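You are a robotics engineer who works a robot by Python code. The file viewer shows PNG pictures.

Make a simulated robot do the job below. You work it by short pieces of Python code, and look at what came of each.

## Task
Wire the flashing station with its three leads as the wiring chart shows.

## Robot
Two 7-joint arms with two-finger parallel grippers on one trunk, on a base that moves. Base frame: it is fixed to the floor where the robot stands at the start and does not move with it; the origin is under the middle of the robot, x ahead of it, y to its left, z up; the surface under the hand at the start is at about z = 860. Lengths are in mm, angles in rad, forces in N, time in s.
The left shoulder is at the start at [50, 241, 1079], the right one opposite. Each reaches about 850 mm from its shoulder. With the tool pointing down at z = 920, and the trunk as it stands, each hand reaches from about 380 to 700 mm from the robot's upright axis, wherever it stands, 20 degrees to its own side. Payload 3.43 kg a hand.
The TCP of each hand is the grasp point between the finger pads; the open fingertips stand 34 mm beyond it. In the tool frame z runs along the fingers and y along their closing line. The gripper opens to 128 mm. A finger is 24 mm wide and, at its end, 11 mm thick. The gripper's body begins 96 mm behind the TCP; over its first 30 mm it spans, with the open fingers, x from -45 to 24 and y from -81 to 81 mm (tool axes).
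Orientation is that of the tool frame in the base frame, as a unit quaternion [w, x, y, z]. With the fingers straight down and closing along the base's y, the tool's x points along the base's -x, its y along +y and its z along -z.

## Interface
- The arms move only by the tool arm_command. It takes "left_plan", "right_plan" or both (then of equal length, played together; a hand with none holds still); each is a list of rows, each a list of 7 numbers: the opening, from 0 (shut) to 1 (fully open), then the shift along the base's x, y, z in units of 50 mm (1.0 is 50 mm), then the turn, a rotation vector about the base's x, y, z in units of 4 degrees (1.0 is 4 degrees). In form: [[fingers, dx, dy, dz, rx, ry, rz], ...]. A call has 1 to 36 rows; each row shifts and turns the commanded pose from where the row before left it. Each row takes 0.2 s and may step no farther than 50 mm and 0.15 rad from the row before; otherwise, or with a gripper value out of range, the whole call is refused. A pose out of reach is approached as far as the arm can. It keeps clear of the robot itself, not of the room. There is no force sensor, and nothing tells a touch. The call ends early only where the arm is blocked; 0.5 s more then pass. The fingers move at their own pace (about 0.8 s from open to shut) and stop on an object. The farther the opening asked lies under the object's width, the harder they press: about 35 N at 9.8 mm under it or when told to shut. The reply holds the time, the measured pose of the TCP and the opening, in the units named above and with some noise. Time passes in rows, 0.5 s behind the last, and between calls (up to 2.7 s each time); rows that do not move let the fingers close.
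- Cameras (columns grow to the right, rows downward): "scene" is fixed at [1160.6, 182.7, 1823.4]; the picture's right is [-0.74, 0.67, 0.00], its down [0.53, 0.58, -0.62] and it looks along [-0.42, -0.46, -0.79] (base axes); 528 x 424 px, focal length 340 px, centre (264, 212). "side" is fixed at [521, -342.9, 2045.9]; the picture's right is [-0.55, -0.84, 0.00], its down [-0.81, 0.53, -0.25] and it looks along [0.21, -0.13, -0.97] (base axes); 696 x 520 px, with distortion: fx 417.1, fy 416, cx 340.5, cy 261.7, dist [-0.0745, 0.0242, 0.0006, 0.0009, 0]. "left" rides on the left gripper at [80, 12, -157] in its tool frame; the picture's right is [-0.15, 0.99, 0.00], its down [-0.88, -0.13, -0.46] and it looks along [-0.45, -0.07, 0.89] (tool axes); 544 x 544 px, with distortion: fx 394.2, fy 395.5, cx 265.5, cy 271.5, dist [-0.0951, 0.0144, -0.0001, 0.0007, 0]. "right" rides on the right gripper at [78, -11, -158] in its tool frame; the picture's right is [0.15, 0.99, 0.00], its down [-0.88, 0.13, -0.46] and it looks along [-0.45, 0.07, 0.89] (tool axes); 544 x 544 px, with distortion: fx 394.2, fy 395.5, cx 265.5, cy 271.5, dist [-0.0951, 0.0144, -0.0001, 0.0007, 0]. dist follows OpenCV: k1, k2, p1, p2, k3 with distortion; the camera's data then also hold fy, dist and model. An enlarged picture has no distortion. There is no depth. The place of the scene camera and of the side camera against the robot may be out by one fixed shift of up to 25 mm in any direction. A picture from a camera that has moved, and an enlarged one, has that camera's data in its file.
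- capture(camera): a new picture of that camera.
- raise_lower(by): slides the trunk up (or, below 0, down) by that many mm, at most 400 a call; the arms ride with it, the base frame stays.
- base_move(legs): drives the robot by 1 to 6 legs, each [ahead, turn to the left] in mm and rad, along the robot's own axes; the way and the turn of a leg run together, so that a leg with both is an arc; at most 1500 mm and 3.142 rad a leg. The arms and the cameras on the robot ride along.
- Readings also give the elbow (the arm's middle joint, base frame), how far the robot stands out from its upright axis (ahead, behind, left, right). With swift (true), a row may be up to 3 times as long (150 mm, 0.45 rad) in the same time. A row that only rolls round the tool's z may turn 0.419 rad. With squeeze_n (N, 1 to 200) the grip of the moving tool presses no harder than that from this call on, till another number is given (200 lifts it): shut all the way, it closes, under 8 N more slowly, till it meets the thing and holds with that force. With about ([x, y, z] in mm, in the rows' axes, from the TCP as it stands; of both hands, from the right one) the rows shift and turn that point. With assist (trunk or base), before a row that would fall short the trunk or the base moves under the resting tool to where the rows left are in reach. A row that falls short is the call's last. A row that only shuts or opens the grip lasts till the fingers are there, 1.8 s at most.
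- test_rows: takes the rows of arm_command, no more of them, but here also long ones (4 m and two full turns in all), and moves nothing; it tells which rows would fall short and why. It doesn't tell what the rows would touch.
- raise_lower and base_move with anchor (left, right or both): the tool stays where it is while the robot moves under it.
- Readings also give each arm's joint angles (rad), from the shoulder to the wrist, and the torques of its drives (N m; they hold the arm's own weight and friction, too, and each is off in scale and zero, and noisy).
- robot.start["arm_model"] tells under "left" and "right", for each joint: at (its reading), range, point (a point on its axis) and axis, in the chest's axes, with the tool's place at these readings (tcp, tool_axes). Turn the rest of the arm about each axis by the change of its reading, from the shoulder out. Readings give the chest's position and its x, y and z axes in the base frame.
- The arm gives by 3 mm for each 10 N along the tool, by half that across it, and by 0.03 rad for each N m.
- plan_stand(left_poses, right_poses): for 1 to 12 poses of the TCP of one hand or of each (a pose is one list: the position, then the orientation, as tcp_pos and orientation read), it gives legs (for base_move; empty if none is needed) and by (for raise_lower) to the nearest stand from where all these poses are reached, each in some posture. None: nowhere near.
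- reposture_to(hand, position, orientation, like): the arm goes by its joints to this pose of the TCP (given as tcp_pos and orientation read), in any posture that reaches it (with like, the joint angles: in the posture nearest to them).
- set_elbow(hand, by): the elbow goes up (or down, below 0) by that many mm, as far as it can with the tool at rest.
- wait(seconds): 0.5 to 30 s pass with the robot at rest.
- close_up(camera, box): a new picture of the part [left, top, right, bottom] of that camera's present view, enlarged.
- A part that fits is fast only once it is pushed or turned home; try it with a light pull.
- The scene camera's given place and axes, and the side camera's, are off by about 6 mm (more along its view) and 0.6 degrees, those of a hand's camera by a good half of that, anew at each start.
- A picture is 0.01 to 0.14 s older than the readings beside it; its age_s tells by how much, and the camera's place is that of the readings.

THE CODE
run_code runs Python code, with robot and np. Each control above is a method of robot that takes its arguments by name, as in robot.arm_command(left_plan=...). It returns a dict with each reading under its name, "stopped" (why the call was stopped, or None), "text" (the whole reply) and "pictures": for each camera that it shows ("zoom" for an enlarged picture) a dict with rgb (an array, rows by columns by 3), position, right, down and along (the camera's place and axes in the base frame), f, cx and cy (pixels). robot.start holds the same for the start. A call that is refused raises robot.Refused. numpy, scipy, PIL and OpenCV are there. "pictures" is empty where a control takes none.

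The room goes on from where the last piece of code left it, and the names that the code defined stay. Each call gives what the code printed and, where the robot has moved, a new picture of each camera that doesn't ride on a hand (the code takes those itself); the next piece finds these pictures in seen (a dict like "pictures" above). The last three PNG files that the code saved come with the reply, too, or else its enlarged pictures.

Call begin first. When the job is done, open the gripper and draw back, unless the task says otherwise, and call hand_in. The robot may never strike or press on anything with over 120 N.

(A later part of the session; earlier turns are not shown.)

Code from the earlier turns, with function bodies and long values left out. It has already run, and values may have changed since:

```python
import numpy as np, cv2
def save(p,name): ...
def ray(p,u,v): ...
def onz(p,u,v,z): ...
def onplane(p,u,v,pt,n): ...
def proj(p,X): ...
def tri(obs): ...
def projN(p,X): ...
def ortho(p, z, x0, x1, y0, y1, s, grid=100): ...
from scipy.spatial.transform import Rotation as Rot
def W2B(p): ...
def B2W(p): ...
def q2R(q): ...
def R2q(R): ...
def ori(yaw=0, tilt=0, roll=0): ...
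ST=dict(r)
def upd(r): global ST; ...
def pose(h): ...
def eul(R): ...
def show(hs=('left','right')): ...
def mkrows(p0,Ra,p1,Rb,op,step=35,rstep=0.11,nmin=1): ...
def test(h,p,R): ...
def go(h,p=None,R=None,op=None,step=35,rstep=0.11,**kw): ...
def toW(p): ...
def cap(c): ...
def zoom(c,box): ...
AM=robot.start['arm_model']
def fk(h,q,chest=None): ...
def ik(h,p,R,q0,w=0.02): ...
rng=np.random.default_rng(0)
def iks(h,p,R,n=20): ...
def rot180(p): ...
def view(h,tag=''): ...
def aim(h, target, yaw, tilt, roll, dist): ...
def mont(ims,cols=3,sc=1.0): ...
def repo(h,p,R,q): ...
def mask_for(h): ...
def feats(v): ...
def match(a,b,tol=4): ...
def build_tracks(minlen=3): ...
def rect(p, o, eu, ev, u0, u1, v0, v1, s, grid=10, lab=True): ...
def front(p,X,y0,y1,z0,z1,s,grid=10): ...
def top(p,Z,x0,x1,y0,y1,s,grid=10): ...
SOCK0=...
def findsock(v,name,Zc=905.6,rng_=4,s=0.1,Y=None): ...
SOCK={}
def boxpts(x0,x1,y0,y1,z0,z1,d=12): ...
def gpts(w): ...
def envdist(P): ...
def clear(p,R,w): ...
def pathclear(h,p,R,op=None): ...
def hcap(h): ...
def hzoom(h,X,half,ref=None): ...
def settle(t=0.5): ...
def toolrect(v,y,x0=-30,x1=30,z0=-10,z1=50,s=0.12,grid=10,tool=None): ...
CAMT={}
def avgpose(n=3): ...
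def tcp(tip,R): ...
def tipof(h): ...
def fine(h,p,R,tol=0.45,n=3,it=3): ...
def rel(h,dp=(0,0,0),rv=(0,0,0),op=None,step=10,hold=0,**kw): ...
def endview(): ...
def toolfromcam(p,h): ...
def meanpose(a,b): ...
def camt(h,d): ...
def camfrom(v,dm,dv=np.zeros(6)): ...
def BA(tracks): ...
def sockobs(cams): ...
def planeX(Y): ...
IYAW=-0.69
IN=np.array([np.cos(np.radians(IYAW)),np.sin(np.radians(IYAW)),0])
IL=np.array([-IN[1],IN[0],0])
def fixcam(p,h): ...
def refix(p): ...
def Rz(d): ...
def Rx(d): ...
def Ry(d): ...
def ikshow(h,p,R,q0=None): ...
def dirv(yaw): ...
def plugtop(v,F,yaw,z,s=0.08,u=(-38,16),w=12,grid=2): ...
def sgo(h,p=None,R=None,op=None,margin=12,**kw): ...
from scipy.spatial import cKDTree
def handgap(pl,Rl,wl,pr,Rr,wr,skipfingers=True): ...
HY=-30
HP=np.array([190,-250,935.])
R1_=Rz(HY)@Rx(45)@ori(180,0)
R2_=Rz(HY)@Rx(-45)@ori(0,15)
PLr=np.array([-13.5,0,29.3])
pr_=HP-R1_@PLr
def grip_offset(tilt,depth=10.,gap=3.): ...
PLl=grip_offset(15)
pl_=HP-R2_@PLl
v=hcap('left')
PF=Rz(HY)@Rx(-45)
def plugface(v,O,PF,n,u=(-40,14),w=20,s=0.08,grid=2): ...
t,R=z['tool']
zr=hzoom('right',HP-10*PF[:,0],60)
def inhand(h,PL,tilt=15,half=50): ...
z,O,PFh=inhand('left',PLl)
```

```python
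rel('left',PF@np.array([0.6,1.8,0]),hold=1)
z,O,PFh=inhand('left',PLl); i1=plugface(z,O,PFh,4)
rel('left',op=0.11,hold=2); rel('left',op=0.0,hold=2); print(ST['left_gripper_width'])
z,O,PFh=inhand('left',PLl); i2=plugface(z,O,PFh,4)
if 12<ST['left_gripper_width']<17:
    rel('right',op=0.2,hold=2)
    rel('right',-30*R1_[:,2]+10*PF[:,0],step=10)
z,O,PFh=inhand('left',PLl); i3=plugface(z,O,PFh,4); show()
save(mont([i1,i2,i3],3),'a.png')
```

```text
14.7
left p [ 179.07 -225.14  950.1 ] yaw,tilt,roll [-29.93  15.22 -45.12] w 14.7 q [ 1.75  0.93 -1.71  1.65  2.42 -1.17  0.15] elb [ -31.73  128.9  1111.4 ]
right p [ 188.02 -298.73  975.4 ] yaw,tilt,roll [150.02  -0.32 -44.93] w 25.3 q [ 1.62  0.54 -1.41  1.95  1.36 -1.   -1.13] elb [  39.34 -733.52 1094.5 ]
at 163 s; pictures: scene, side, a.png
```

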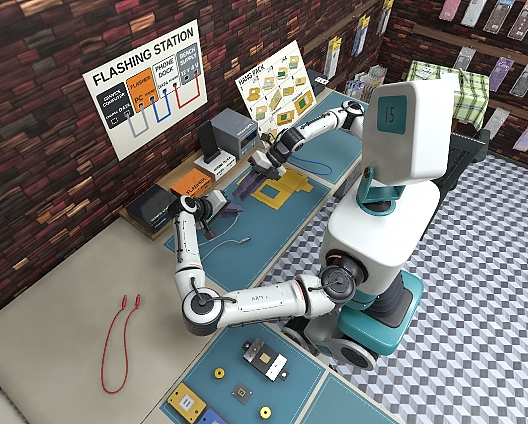

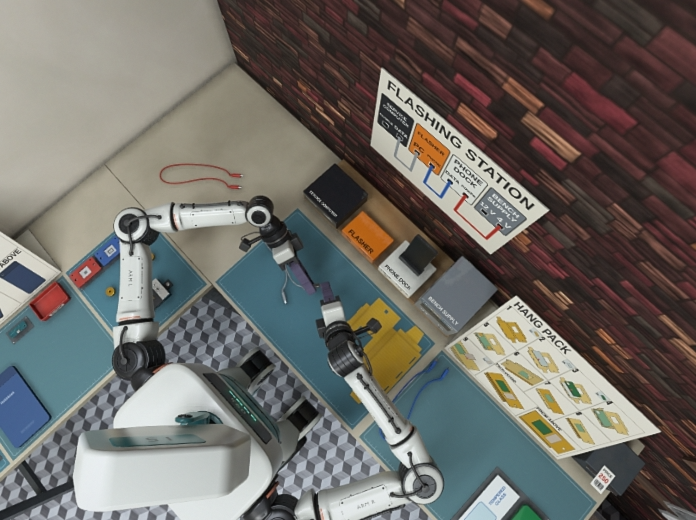

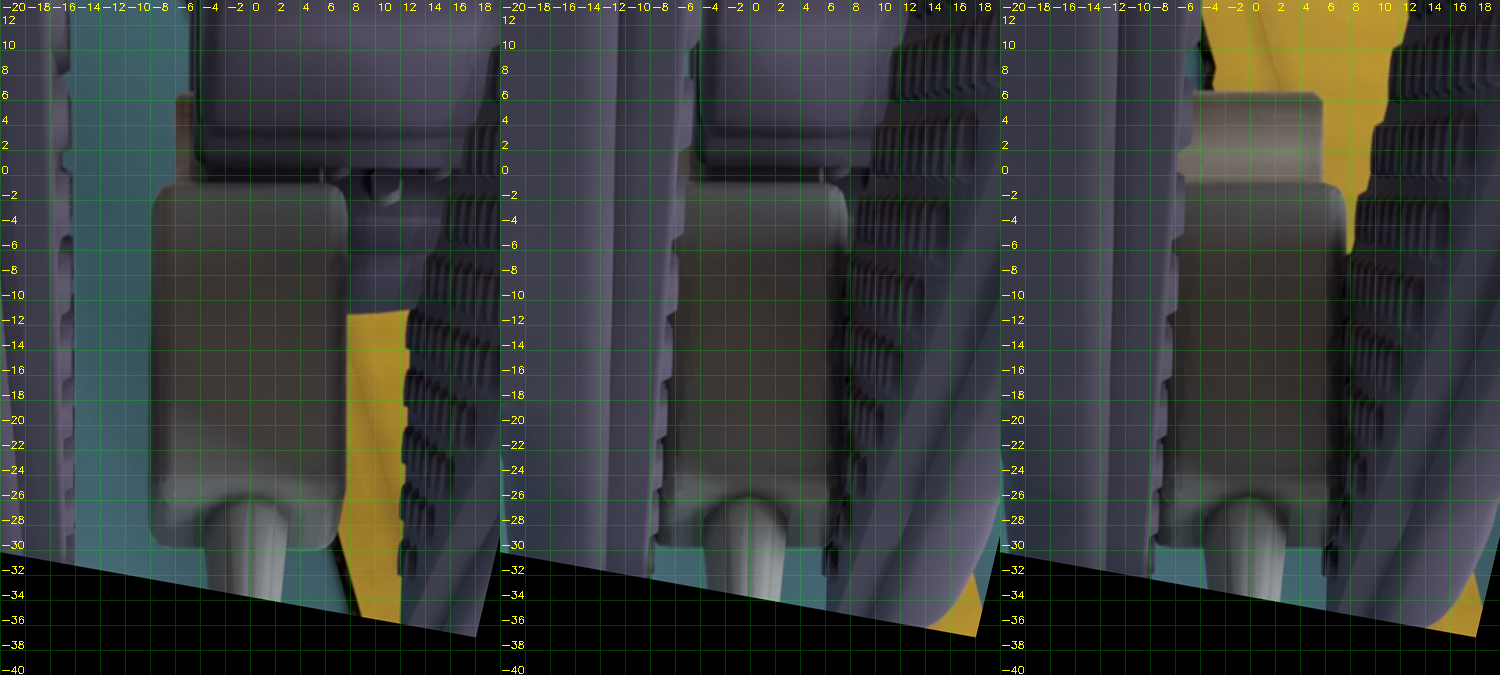

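```python
RI=ori(IYAW,15)
def presock(name,PL,metal,gap,R=None): 
    R=RI if R is None else R
    return SOCK[name]-(metal+gap)*IN-R@PL
def obspose(h,target,yaw,tilt,dist,down=7,roll=0):
    R=ori(yaw,tilt,roll); c=CAMT[h][0]; d=np.array([0,0,34.])-c; d/=np.linalg.norm(d); d=Ry(down)@d
    return np.array(target,float)-R@(c+d*dist),R
sgo('right',[190,-420,1010],ori(100,20),op=0.0)
sgo('left',presock('cDATA',PLl,9.3,40)+[0,0,15],RI,step=20,rstep=0.08)
sgo('left',presock('cDATA',PLl,9.3,12),RI,step=10,margin=8); settle(); show()
pl0=presock('cDATA',PLl,9.3,-9)
for yaw,tilt,dist,dn in [(70,50,330,9),(70,60,330,9),(76,55,340,9),(76,62,340,9)]:
    p,R=obspose('right',SOCK['cDATA']-5*IN,yaw,tilt,dist,dn); print(p,p+R@CAMT['right'][0],handgap(pl0,RI,30,p,R,0,False),clear(p,R,0)); ikshow('right',p,R)
```

```text
left p [ 307.61 -127.14  929.3 ] yaw,tilt,roll [-0.84 15.   -0.13] w 14.7 q [ 2.01  0.61 -2.01  1.43  1.78 -1.26  0.74] elb [  10.4    56.67 1185.1 ]
right p [ 191.23 -418.92 1010.5 ] yaw,tilt,roll [100.    20.3    0.08] w 0.0 q [ 1.79  0.53 -1.39  1.49  1.98 -1.61 -0.71] elb [  37.98 -727.31 1142.2 ]
[ 313.62 -240.17 1013.16] [ 262.21 -407.66 1057.43] (14.8, 'body', 'finger') (10.4, 'body', 'phone')
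   right [ 1.52  0.2  -1.17  1.21  1.6  -1.07 -0.28] err 0.0 margin 0.6 elbow [  73. -632. 1068.] wrist [ 252. -410. 1165.] (10.4, 'body', 'phone')
[ 307.91 -255.86  991.01] [ 254.78 -428.07 1004.22] (37.4, 'body', 'finger') (10.2, 'body', 'phone')
   right [ 1.3   0.31 -1.05  1.39  1.52 -0.93 -0.32] err 0.0 margin 0.71 elbow [  58. -667. 1008.] wrist [ 238. -448. 1109.] (10.2, 'body', 'phone')
[ 321.64 -260.93 1006.23] [ 287.26 -435.98 1035.07] (32.4, 'body', 'finger') (-9.6, 'body', 'phone')
   right [ 1.41  0.23 -1.04  1.16  1.67 -1.09 -0.53] err 0.0 margin 0.63 elbow [  69. -642. 1039.] wrist [ 275. -449. 1142.] (-9.6, 'body', 'phone')
[ 318.95 -271.72  988.87] [ 284.04 -448.88  995.79] (48.1, 'body', 'finger') (-9.5, 'body', 'phone')
   right [ 1.26  0.28 -0.94  1.26  1.65 -1.02 -0.6 ] err 0.0 margin 0.68 elbow [  57. -660.  995.] wrist [ 269. -474. 1100.] (-9.5, 'body', 'phone')
at 170 s; pictures: scene, side
```

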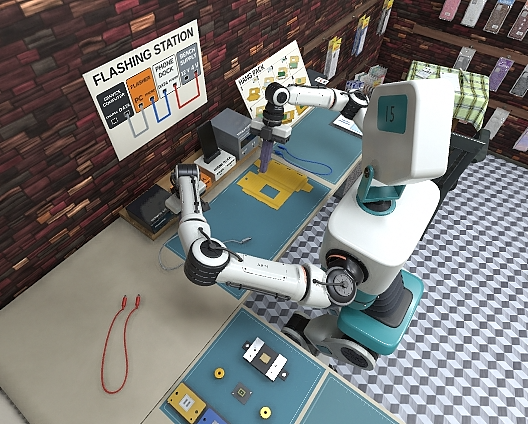

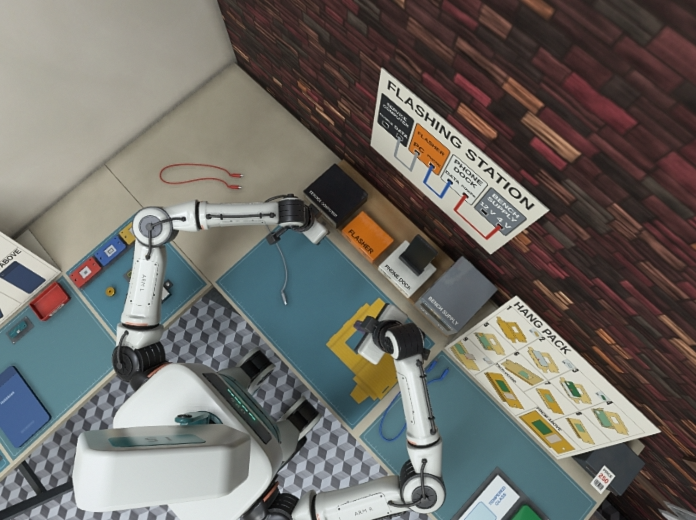

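```python
GP0=gpts(0)
def visible(h,p,R,X):
    # shut fingers
    c,Rm=CAMT[h]; d=Rm.T@(R.T@(np.array(X)-p)-c); u=265.5+394*d[0]/d[2]; v=271.5+394*d[1]/d[2]
    if d[2]<0 or not(60<u<484 and 50<v<300): return False
    o=p+R@c; L=np.linalg.norm(X-o); s=np.linspace(0.1,min(1,260/L),25)[:,None]; Q=((o+s*(X-o))-p)@R
    dd=np.c_[abs(Q[:,0])-14,abs(Q[:,1])-20,Q[:,2]-34]
    return np.linalg.norm(np.maximum(dd,0),axis=1).min()>12
def findobs(h,X,side,other,n=1500,want=(16,12),mc=28):
    # side=-1: camera toward -Y of the target
    cands=[]
    for i in range(n):
        az=rng.uniform(12,35); el=rng.uniform(8,32); L=rng.uniform(250,380)
        cam=X+L*np.array([-np.sin(np.radians(az))*np.cos(np.radians(el)),side*np.cos(np.radians(az))*np.cos(np.radians(el)),np.sin(np.radians(el))])
        yaw=-side*rng.uniform(55,105); tilt=rng.uniform(30,65); R=ori(yaw,tilt); p=cam-R@CAMT[h][0]
        if not visible(h,p,R,X): continue
        cands.append((abs(az-want[0])+abs(el-want[1])+L/25,p,R,az,el,L,yaw,tilt))
    cands.sort(key=lambda c:c[0]); rg=np.array(AM[h]['range'])
    for s,p,R,az,el,L,yaw,tilt in cands:
        if clear(p,R,0)[0]<mc: continue
        g=handgap(p,R,0,*other,False)
        if g[0]<40: continue
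        q,e=ik(h,p,R,ST[h+'_joint angles']); pts=fk(h,q)[2]
        if e>0.005 or np.minimum(q-rg[:,0],rg[:,1]-q).min()<0.15 or q[3]<0.5 or pts[3][2]<1000: continue
        print('obs',p,'yaw,tilt',round(yaw),round(tilt),'az,el,L',round(az),round(el),round(L),clear(p,R,0),g,'elbow',pts[3].round(),'wrist',pts[5].round()); return p,R
po,Ro=findobs('right',SOCK['cDATA']-5*IN,-1,(pl0,RI,30))
print(pathclear('right',po,Ro)); test('right',po,Ro)
```

```text
obs [ 236.61 -242.73  942.56] yaw,tilt 98 53 az,el,L 16 13 309 (40.6, 'body', 'phone') (68.0, 'finger', 'body') elbow [  63. -640. 1004.] wrist [ 261. -429. 1085.]
(40.6, 'body', 'phone')
right 6 every row is in reach
at 170 s; pictures: scene, side
```

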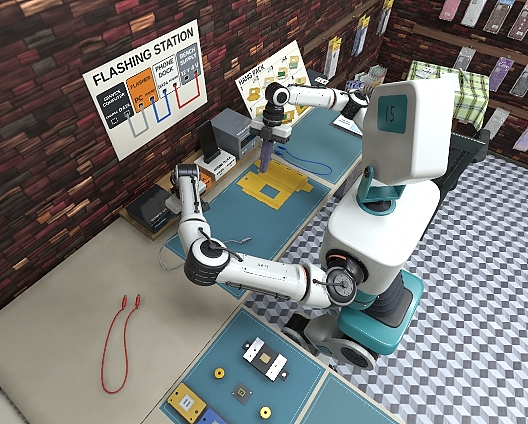

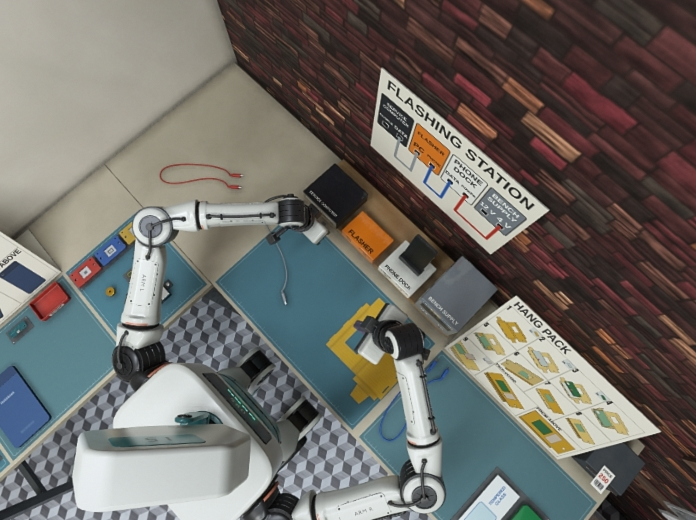

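```python
sgo('right',po,Ro,step=20); settle(); show()
def sockview(v,name,s=0.06,hw=15,hh=9): return rect(v,SOCK[name],-IL,[0,0,1],-hw,hw,-hh,hh,s,1,lab=False)
def draw(v,segs,col,img=None,sc=1):
    im=(v['rgb'] if img is None else img)
    for a,b in segs:
        pa=proj(v,a)*sc+(sc-1)/2; pb=proj(v,b)*sc+(sc-1)/2
        cv2.line(im,tuple((pa*16).round().astype(int)),tuple((pb*16).round().astype(int)),col,1,cv2.LINE_AA,4)
    return im
def loop(P): return [(P[i],P[(i+1)%len(P)]) for i in range(len(P))]
def sockmodel(name):
    _,w,h=SOCK0[name]; c=SOCK[name]
    if w==h: return loop([c+w/2*(np.cos(a)*IL+np.sin(a)*np.array([0,0,1])) for a in np.linspace(0,2*np.pi,17)[:-1]])
    return loop([c+sy*w/2*IL+sz*h/2*np.array([0,0,1]) for sy,sz in((1,1),(1,-1),(-1,-1),(-1,1))])
PLUG=dict(A=dict(L=9.3,w=12,t=4.5,bw=16,bt=8,bl=26,tp=2))
def plugmodel(O,PF,k):
    m=PLUG[k]; f=lambda a,w,n:O+PF@np.array([a,w,n]); S=[]
    ring=lambda a,w,t:[f(a,sy*w/2,sz*t/2) for sy,sz in((1,1),(1,-1),(-1,-1),(-1,1))]
    r0=ring(0,m['w'],m['t']); r1=ring(m['L']-m['tp'],m['w'],m['t'])
    S+=loop(r1)+[(a,b) for a,b in zip(r0,r1)]+loop(ring(0,m['bw'],m['bt']))
    return S
def both(h,name,PL,k,tilt=15,half=(30,22)):
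    o='right' if h=='left' else 'left'
    za=hzoom(h,SOCK[name]-8*IN,half[0]); zb=hzoom(o,SOCK[name]-8*IN,half[1])
    t,R=za['tool']; O=t+R@PL; PFh=R@ori(0,tilt).T
    return za,zb,O,PFh
def bright(im,g=0.75): return (255*(im/255.)**g).astype(np.uint8)
def overlay(v,name,O,PFh,k):
    im=bright(v['rgb']).copy(); draw(v,sockmodel(name),(0,255,0),im); draw(v,plugmodel(O,PFh,k),(255,0,0),im); return im[::-1,::-1]
za,zb,O,PFh=both('left','cDATA',PLl,'A')
print(O-SOCK['cDATA'])
save(mont([bright(rot180(za)),bright(rot180(zb)),overlay(za,'cDATA',O,PFh,'A'),overlay(zb,'cDATA',O,PFh,'A')],2),'a.png')
```

```text
left p [ 308.02 -127.64  928.1 ] yaw,tilt,roll [-0.84 15.   -0.13] w 14.7 q [ 2.01  0.61 -2.01  1.43  1.77 -1.26  0.74] elb [   8.07   54.81 1182.5 ]
right p [ 237.9  -242.33  943.5 ] yaw,tilt,roll [97.68 52.64 -0.12] w 0.0 q [ 1.43  0.27 -1.31  1.23  2.05 -1.1  -0.9 ] elb [  69.19 -656.08 1039.5 ]
[-23.16  -1.29  -0.59]
at 173 s; pictures: scene, side, a.png
```

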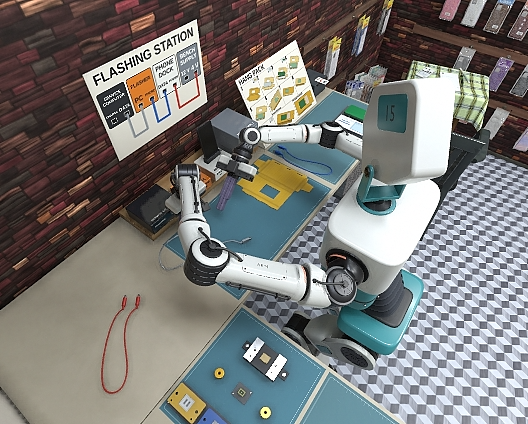

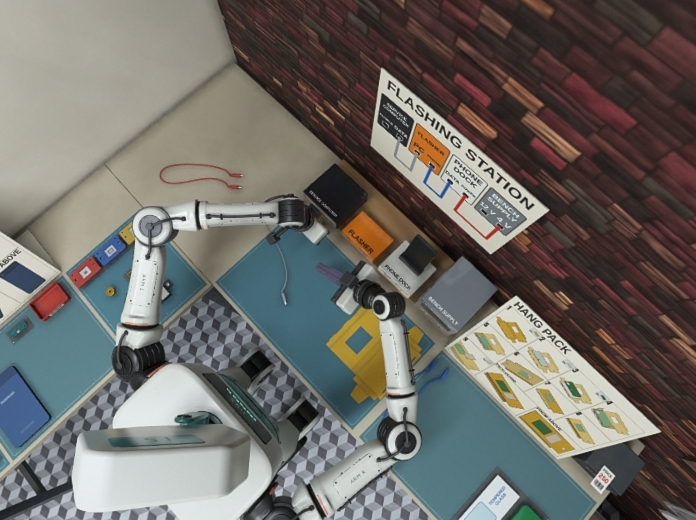

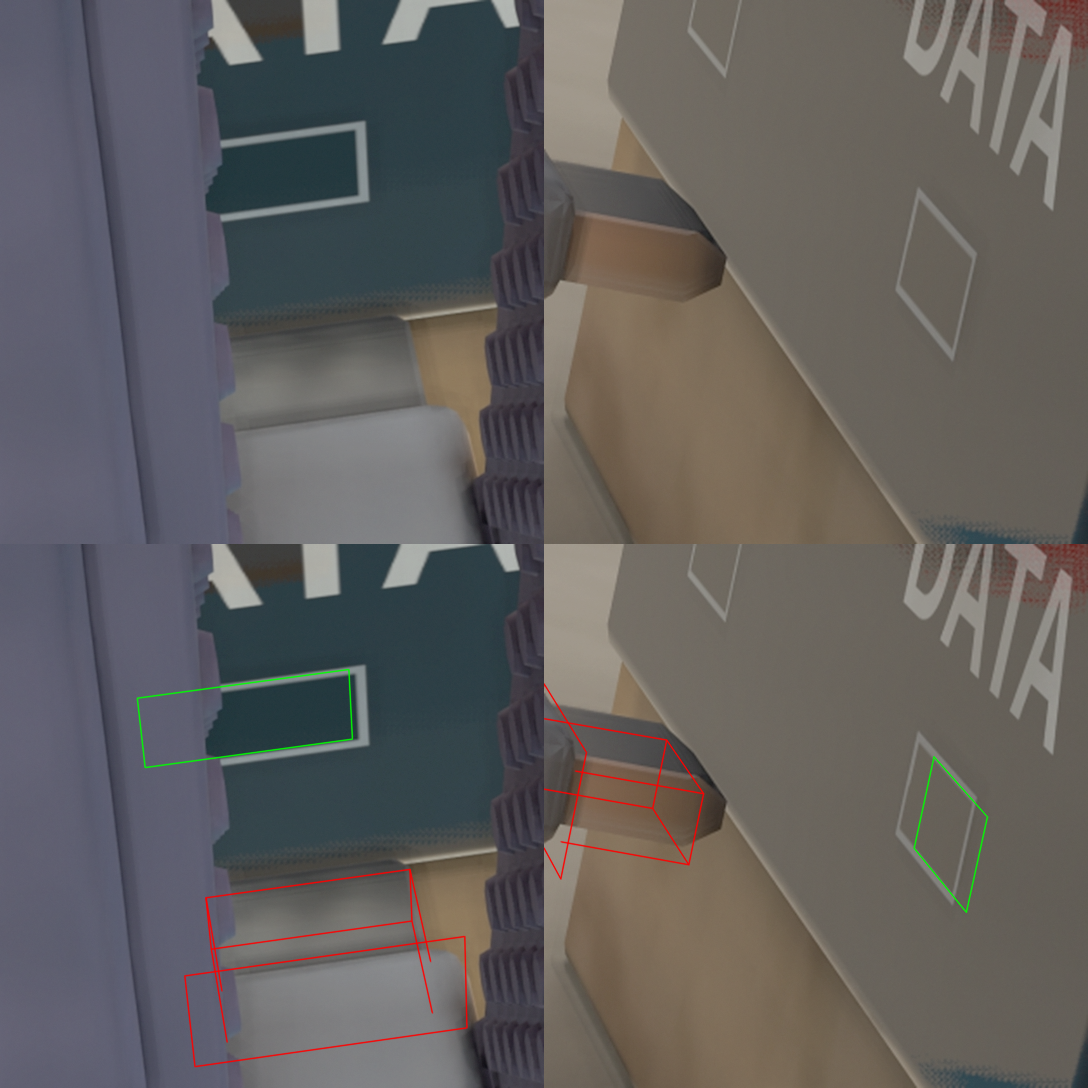

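```python
EZ=np.array([0,0,1.])
def alignviews(h,name,k,half=(30,22),u=(-22,6)):
    o='right' if h=='left' else 'left'; sg=1 if h=='left' else -1; m=PLUG[k]
    za=hzoom(h,SOCK[name]-7*IN,half[0]); zb=hzoom(o,SOCK[name]-7*IN,half[1])
    s=0.04
    A=rect(za,SOCK[name]+m['t']/2*EZ,-IL,IN,-11,11,u[0],u[1],s,0)
    side=np.sign((zb['position']-SOCK[name])@IL)
    B=rect(zb,SOCK[name]+side*m['w']/2*IL,IN,EZ,u[0],u[1],-11,11,s,0)
    def gridit(im,u0,v1):
        im=bright(im); ov=im.copy()
        for g in range(-30,31):
            c=(255,255,0) if g%5==0 else (0,255,0); i=int(round((g-u0)/s)); j=int(round((v1-g)/s))
            cv2.line(ov,(i,0),(i,im.shape[0]),c,1); cv2.line(ov,(0,j),(im.shape[1],j),c,1)
        im=cv2.addWeighted(im,0.8,ov,0.2,0)
        for g in range(-30,31,2):
            cv2.putText(im,str(g),(int((g-u0)/s)-5,10),0,0.35,(255,255,0),1); cv2.putText(im,str(g),(1,int((v1-g)/s)+4),0,0.35,(255,255,0),1)
        return im
    return mont([gridit(A,-11,u[1]),gridit(B,u[0],11)],2)
rel('left',10.3*IN+1.15*IL+0.5*EZ,step=3,hold=1); print(pose('left')[0]+pose('left')[1]@PLl-SOCK['cDATA'],ST['left_joint torques'])
save(alignviews('left','cDATA','A'),'a.png')
```

```text
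[-11.8    0.84  -0.03] [14.42, -2.2, 5.87, -1.95, -0.34, 0.34, -0.03]
at 174 s; pictures: scene, side, a.png
```

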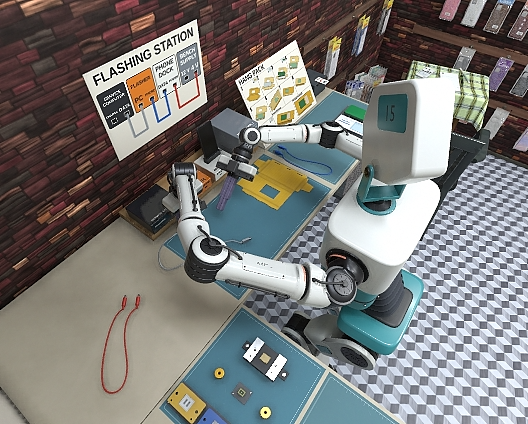

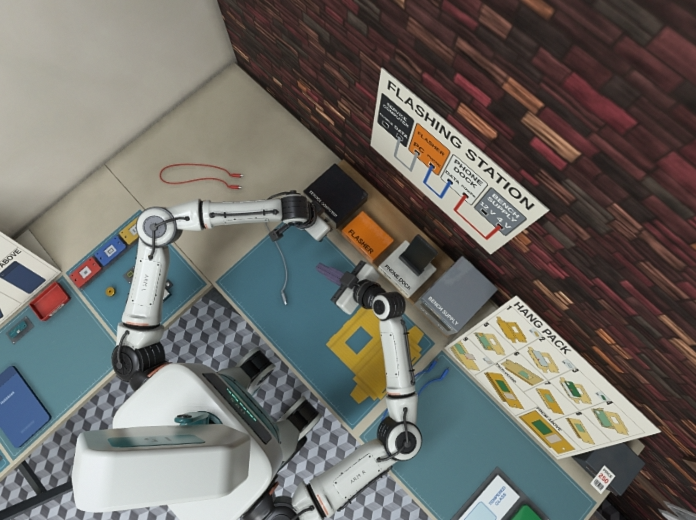

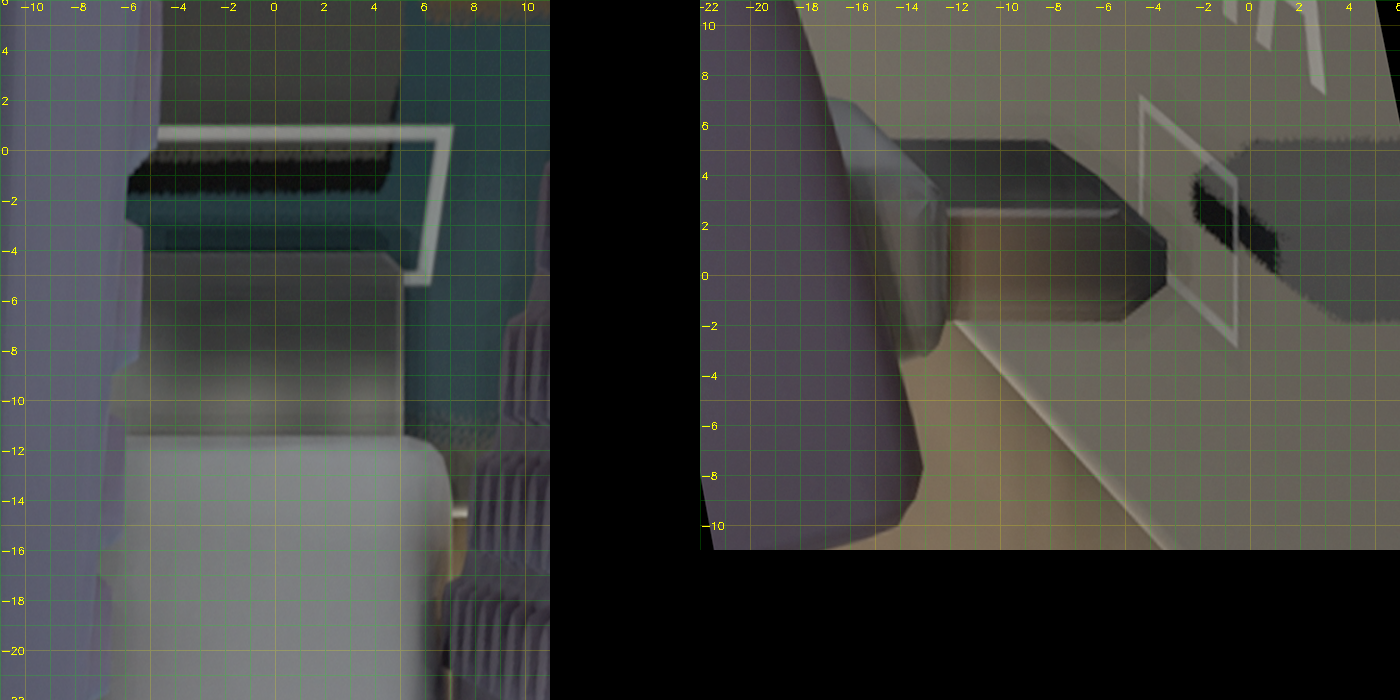

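```python
rel('left',-0.8*IL+0.4*EZ,hold=1); i1=alignviews('left','cDATA','A')
rel('left',6.5*IN,step=1.0,hold=1); print(pose('left')[0]+pose('left')[1]@PLl-SOCK['cDATA'],ST['left_joint torques'])
save(np.vstack([i1,alignviews('left','cDATA','A')]),'a.png')
```

```text
[-8.36 -0.63 -0.35] [14.86, -2.51, 6.0, -3.26, -0.7, 0.97, -0.08]
at 177 s; pictures: scene, side, a.png
```

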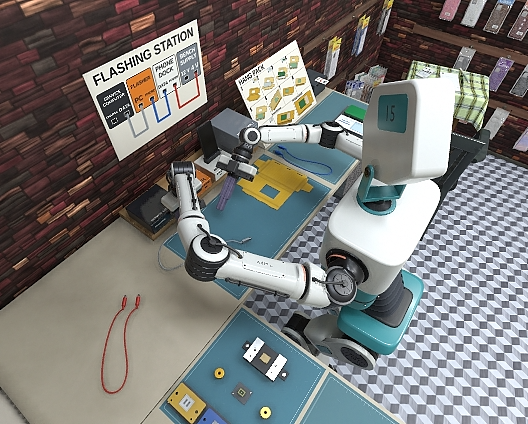

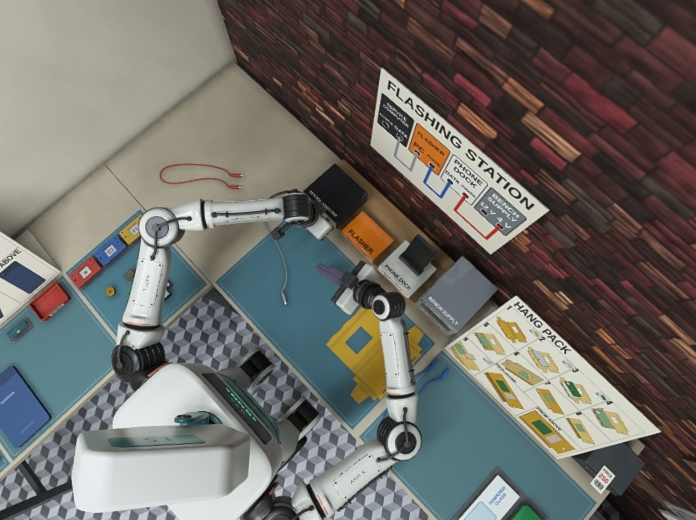

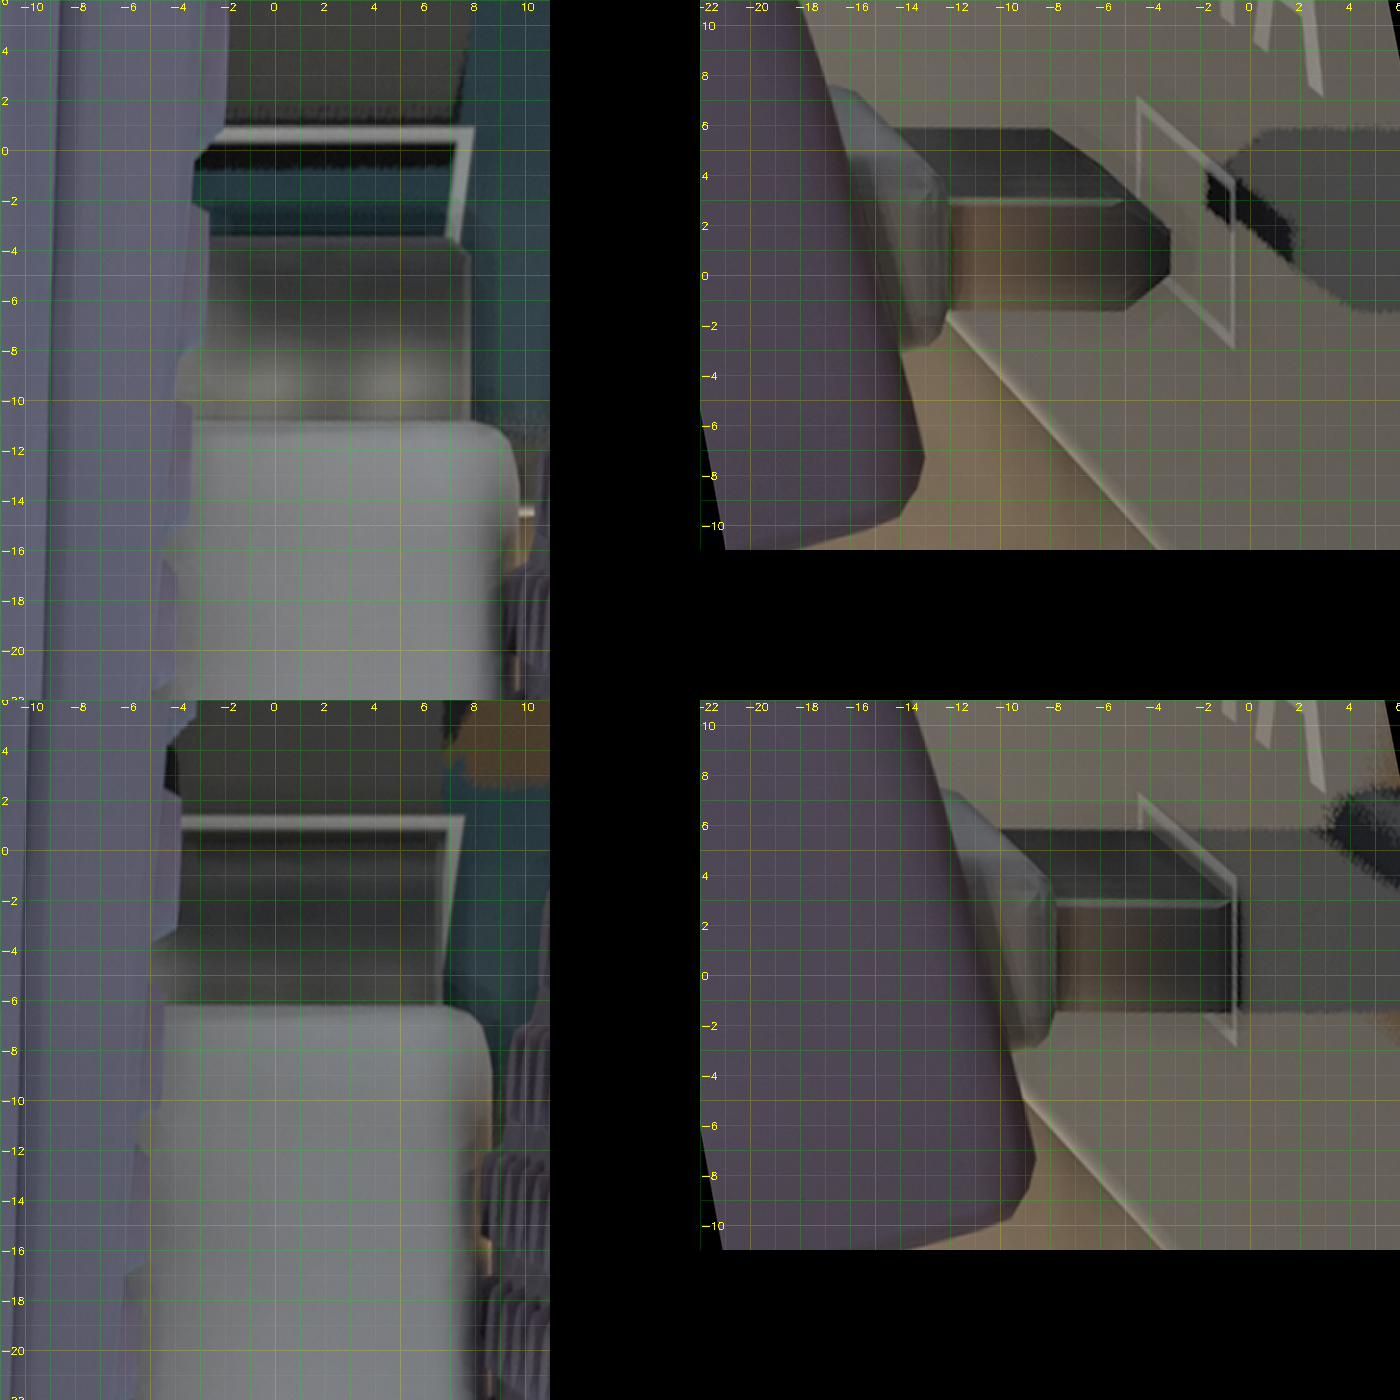

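```python
def stat(h,name,PL): print((pose(h)[0]+pose(h)[1]@PL-SOCK[name]),eul(pose(h)[1]),ST[h+'_joint torques'],ST[h+'_gripper_width'])
rel('left',0.4*IL+3*IN,step=1.0,hold=1); stat('left','cDATA',PLl); i1=alignviews('left','cDATA','A')
rel('left',3*IN,step=1.0,hold=1); stat('left','cDATA',PLl)
save(np.vstack([i1,alignviews('left','cDATA','A')]),'a.png')
```

```text
[-5.78 -0.48  0.45] [-0.93 14.68 -0.09] [15.56, -1.88, 6.05, -3.59, -1.19, 1.67, -0.04] 14.7
[-4.36 -0.19  0.09] [-0.75 14.28  0.01] [15.81, -2.43, 6.45, -4.62, -1.66, 2.5, -0.07] 14.7
at 179 s; pictures: scene, side, a.png
```

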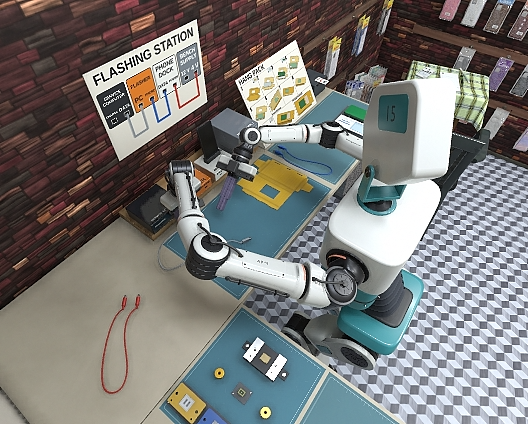

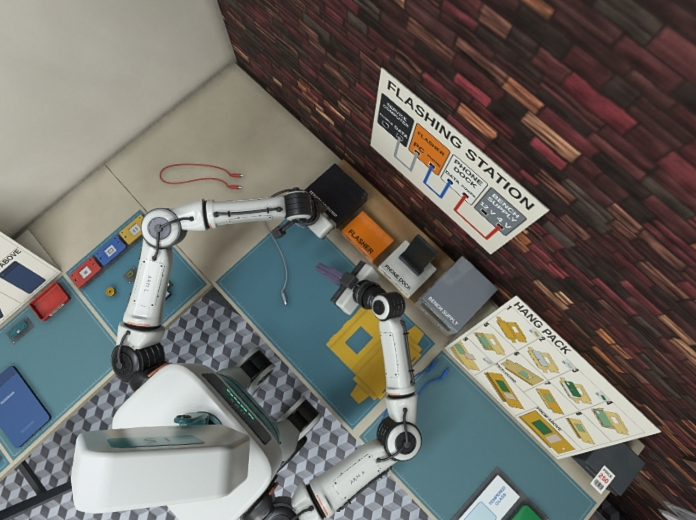

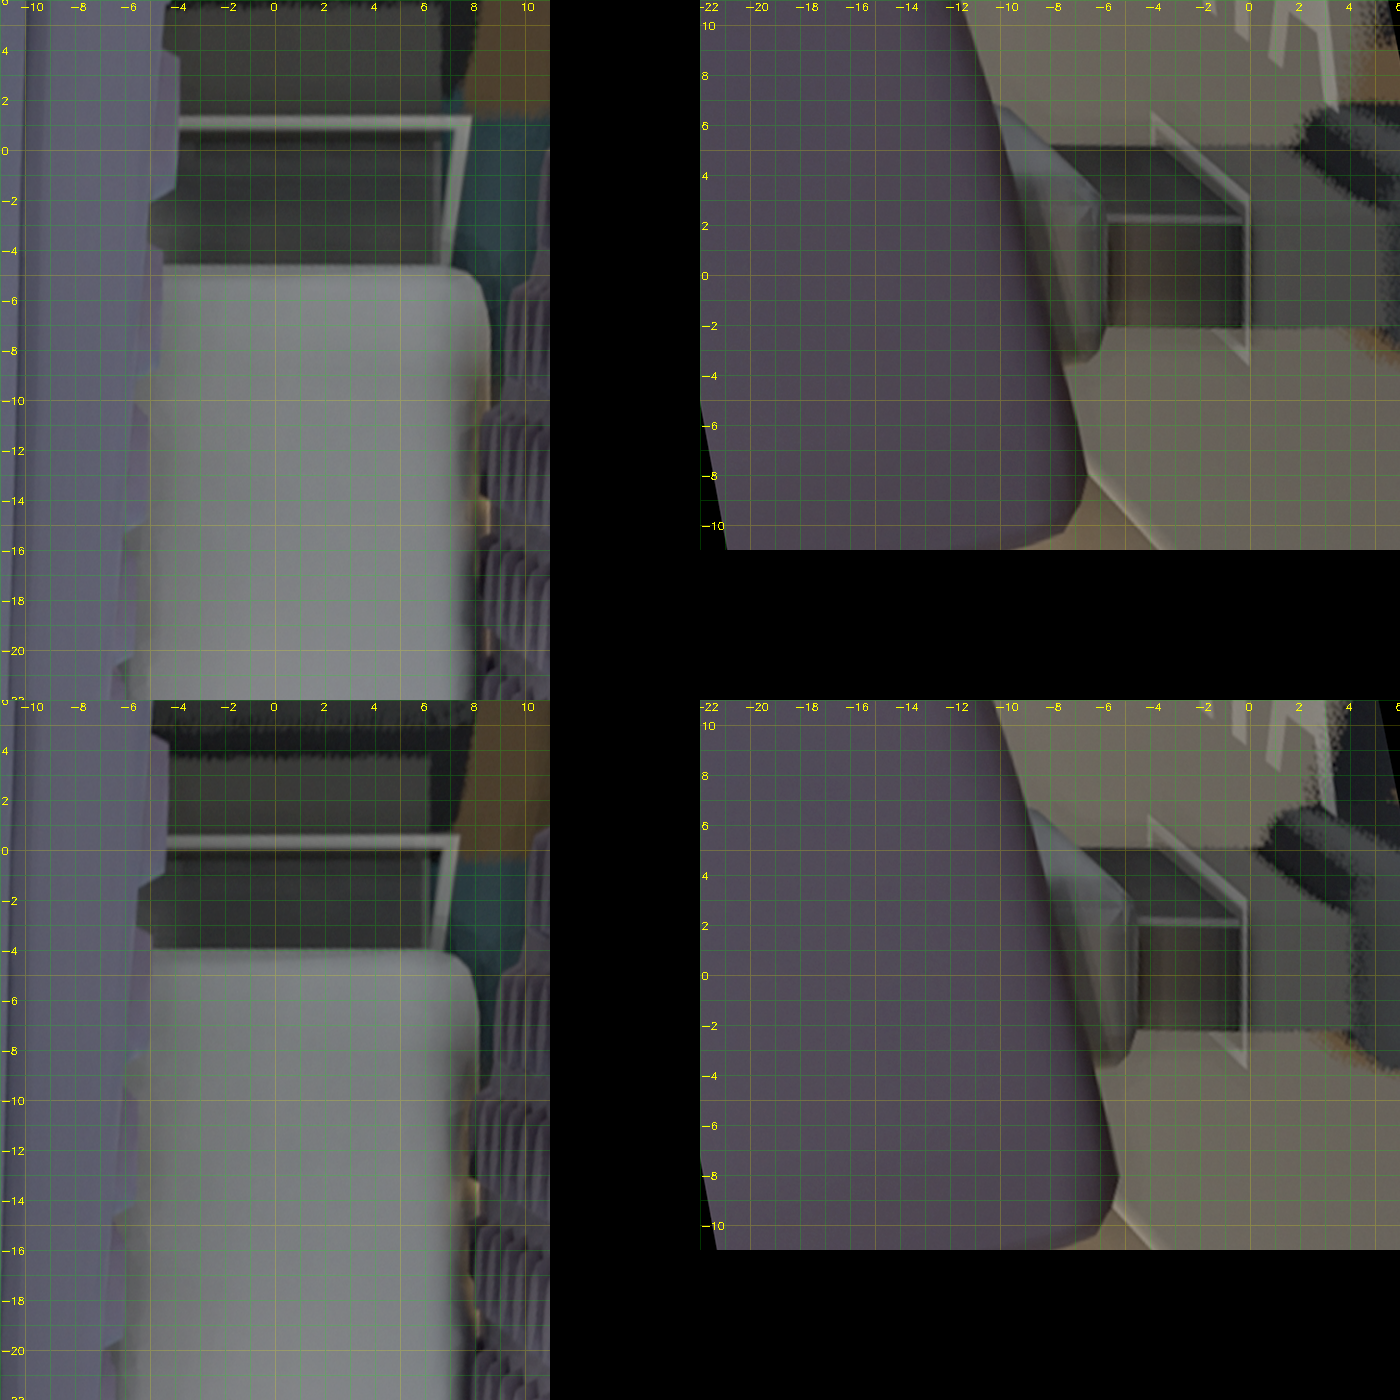

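```python
rel('left',3*IN,step=1.0,hold=1); stat('left','cDATA',PLl); i1=alignviews('left','cDATA','A')
rel('left',2.5*IN,step=1.0,hold=1); stat('left','cDATA',PLl)
save(np.vstack([i1,alignviews('left','cDATA','A')]),'a.png')
```

```text
[-1.57 -0.25 -0.38] [-0.92 14.36 -0.06] [16.37, -2.52, 6.33, -3.83, -1.47, 2.25, -0.01] 14.7
[-0.76 -0.94 -0.05] [-0.92 14.2  -0.05] [16.74, -2.58, 6.8, -5.38, -2.14, 3.31, -0.04] 14.7
at 181 s; pictures: scene, side, a.png
```

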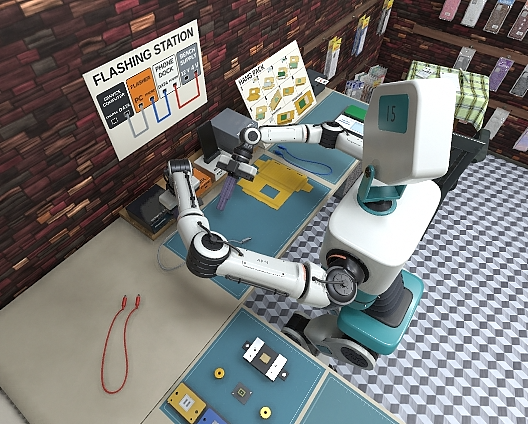

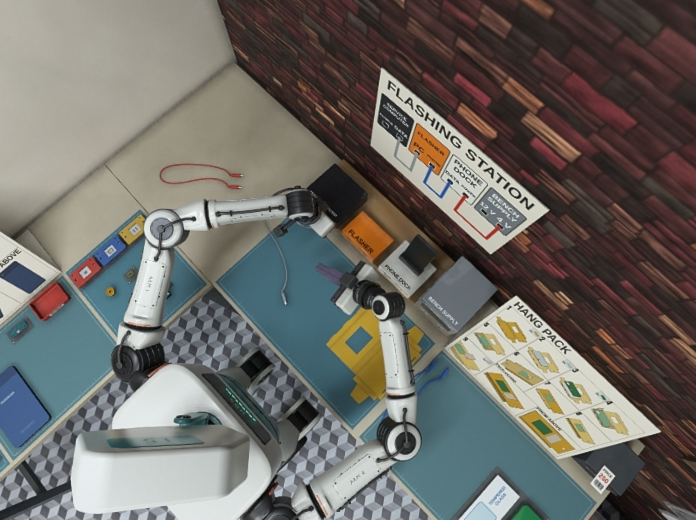

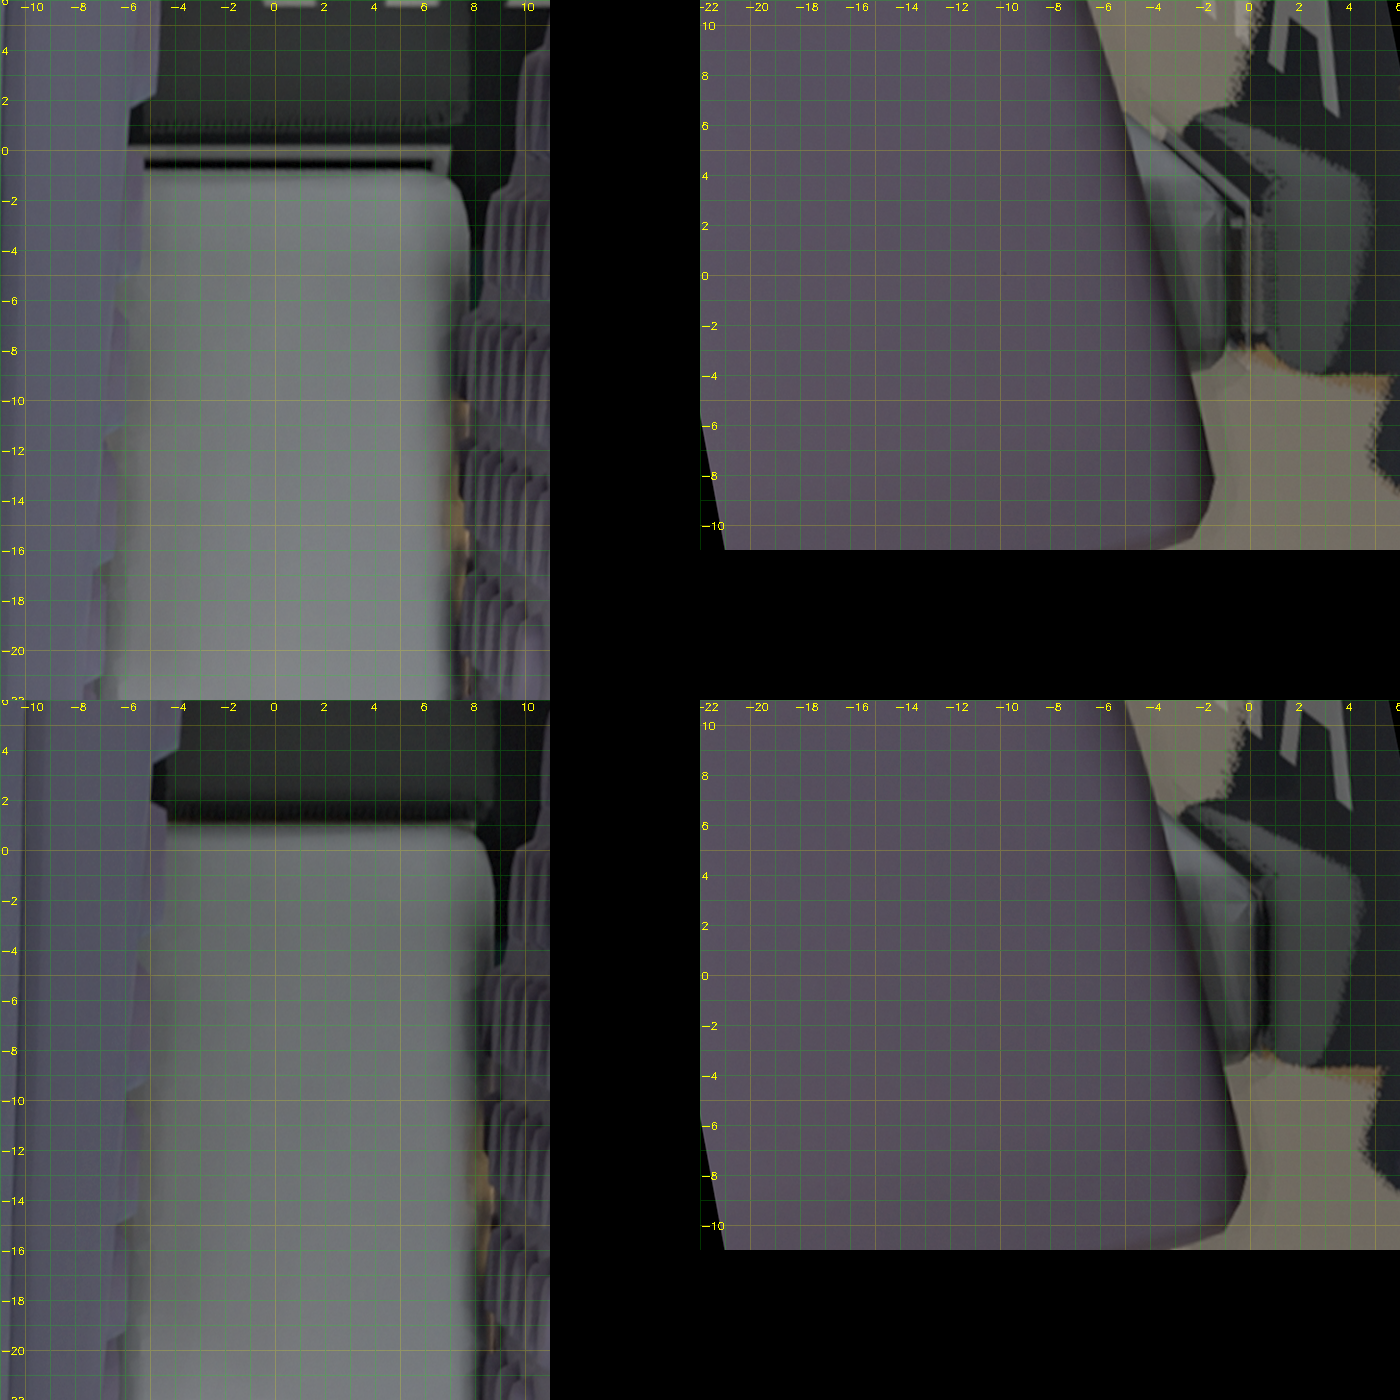

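```python
rel('left',1.0*IN,step=1.0,hold=1); stat('left','cDATA',PLl)
rel('left',-6*IN,step=1.5,hold=1); stat('left','cDATA',PLl); i1=alignviews('left','cDATA','A')
rel('left',-2.5*IN,step=1.0,hold=1); stat('left','cDATA',PLl)
save(np.vstack([i1,alignviews('left','cDATA','A')]),'a.png')
```

```text
[-0.82 -0.76 -0.13] [-0.9  13.73  0.16] [17.74, -2.31, 7.05, -6.11, -2.45, 3.63, -0.07] 14.7
[-0.8  -0.95 -0.19] [-0.86 14.83 -0.28] [15.97, -1.16, 5.71, -2.95, -0.74, 0.87, -0.1] 14.7
[-0.14 -0.41  0.25] [-0.92 15.18 -0.14] [14.67, -1.94, 5.41, -2.1, -0.05, -0.27, -0.1] 14.7
at 183 s; pictures: scene, side, a.png
```

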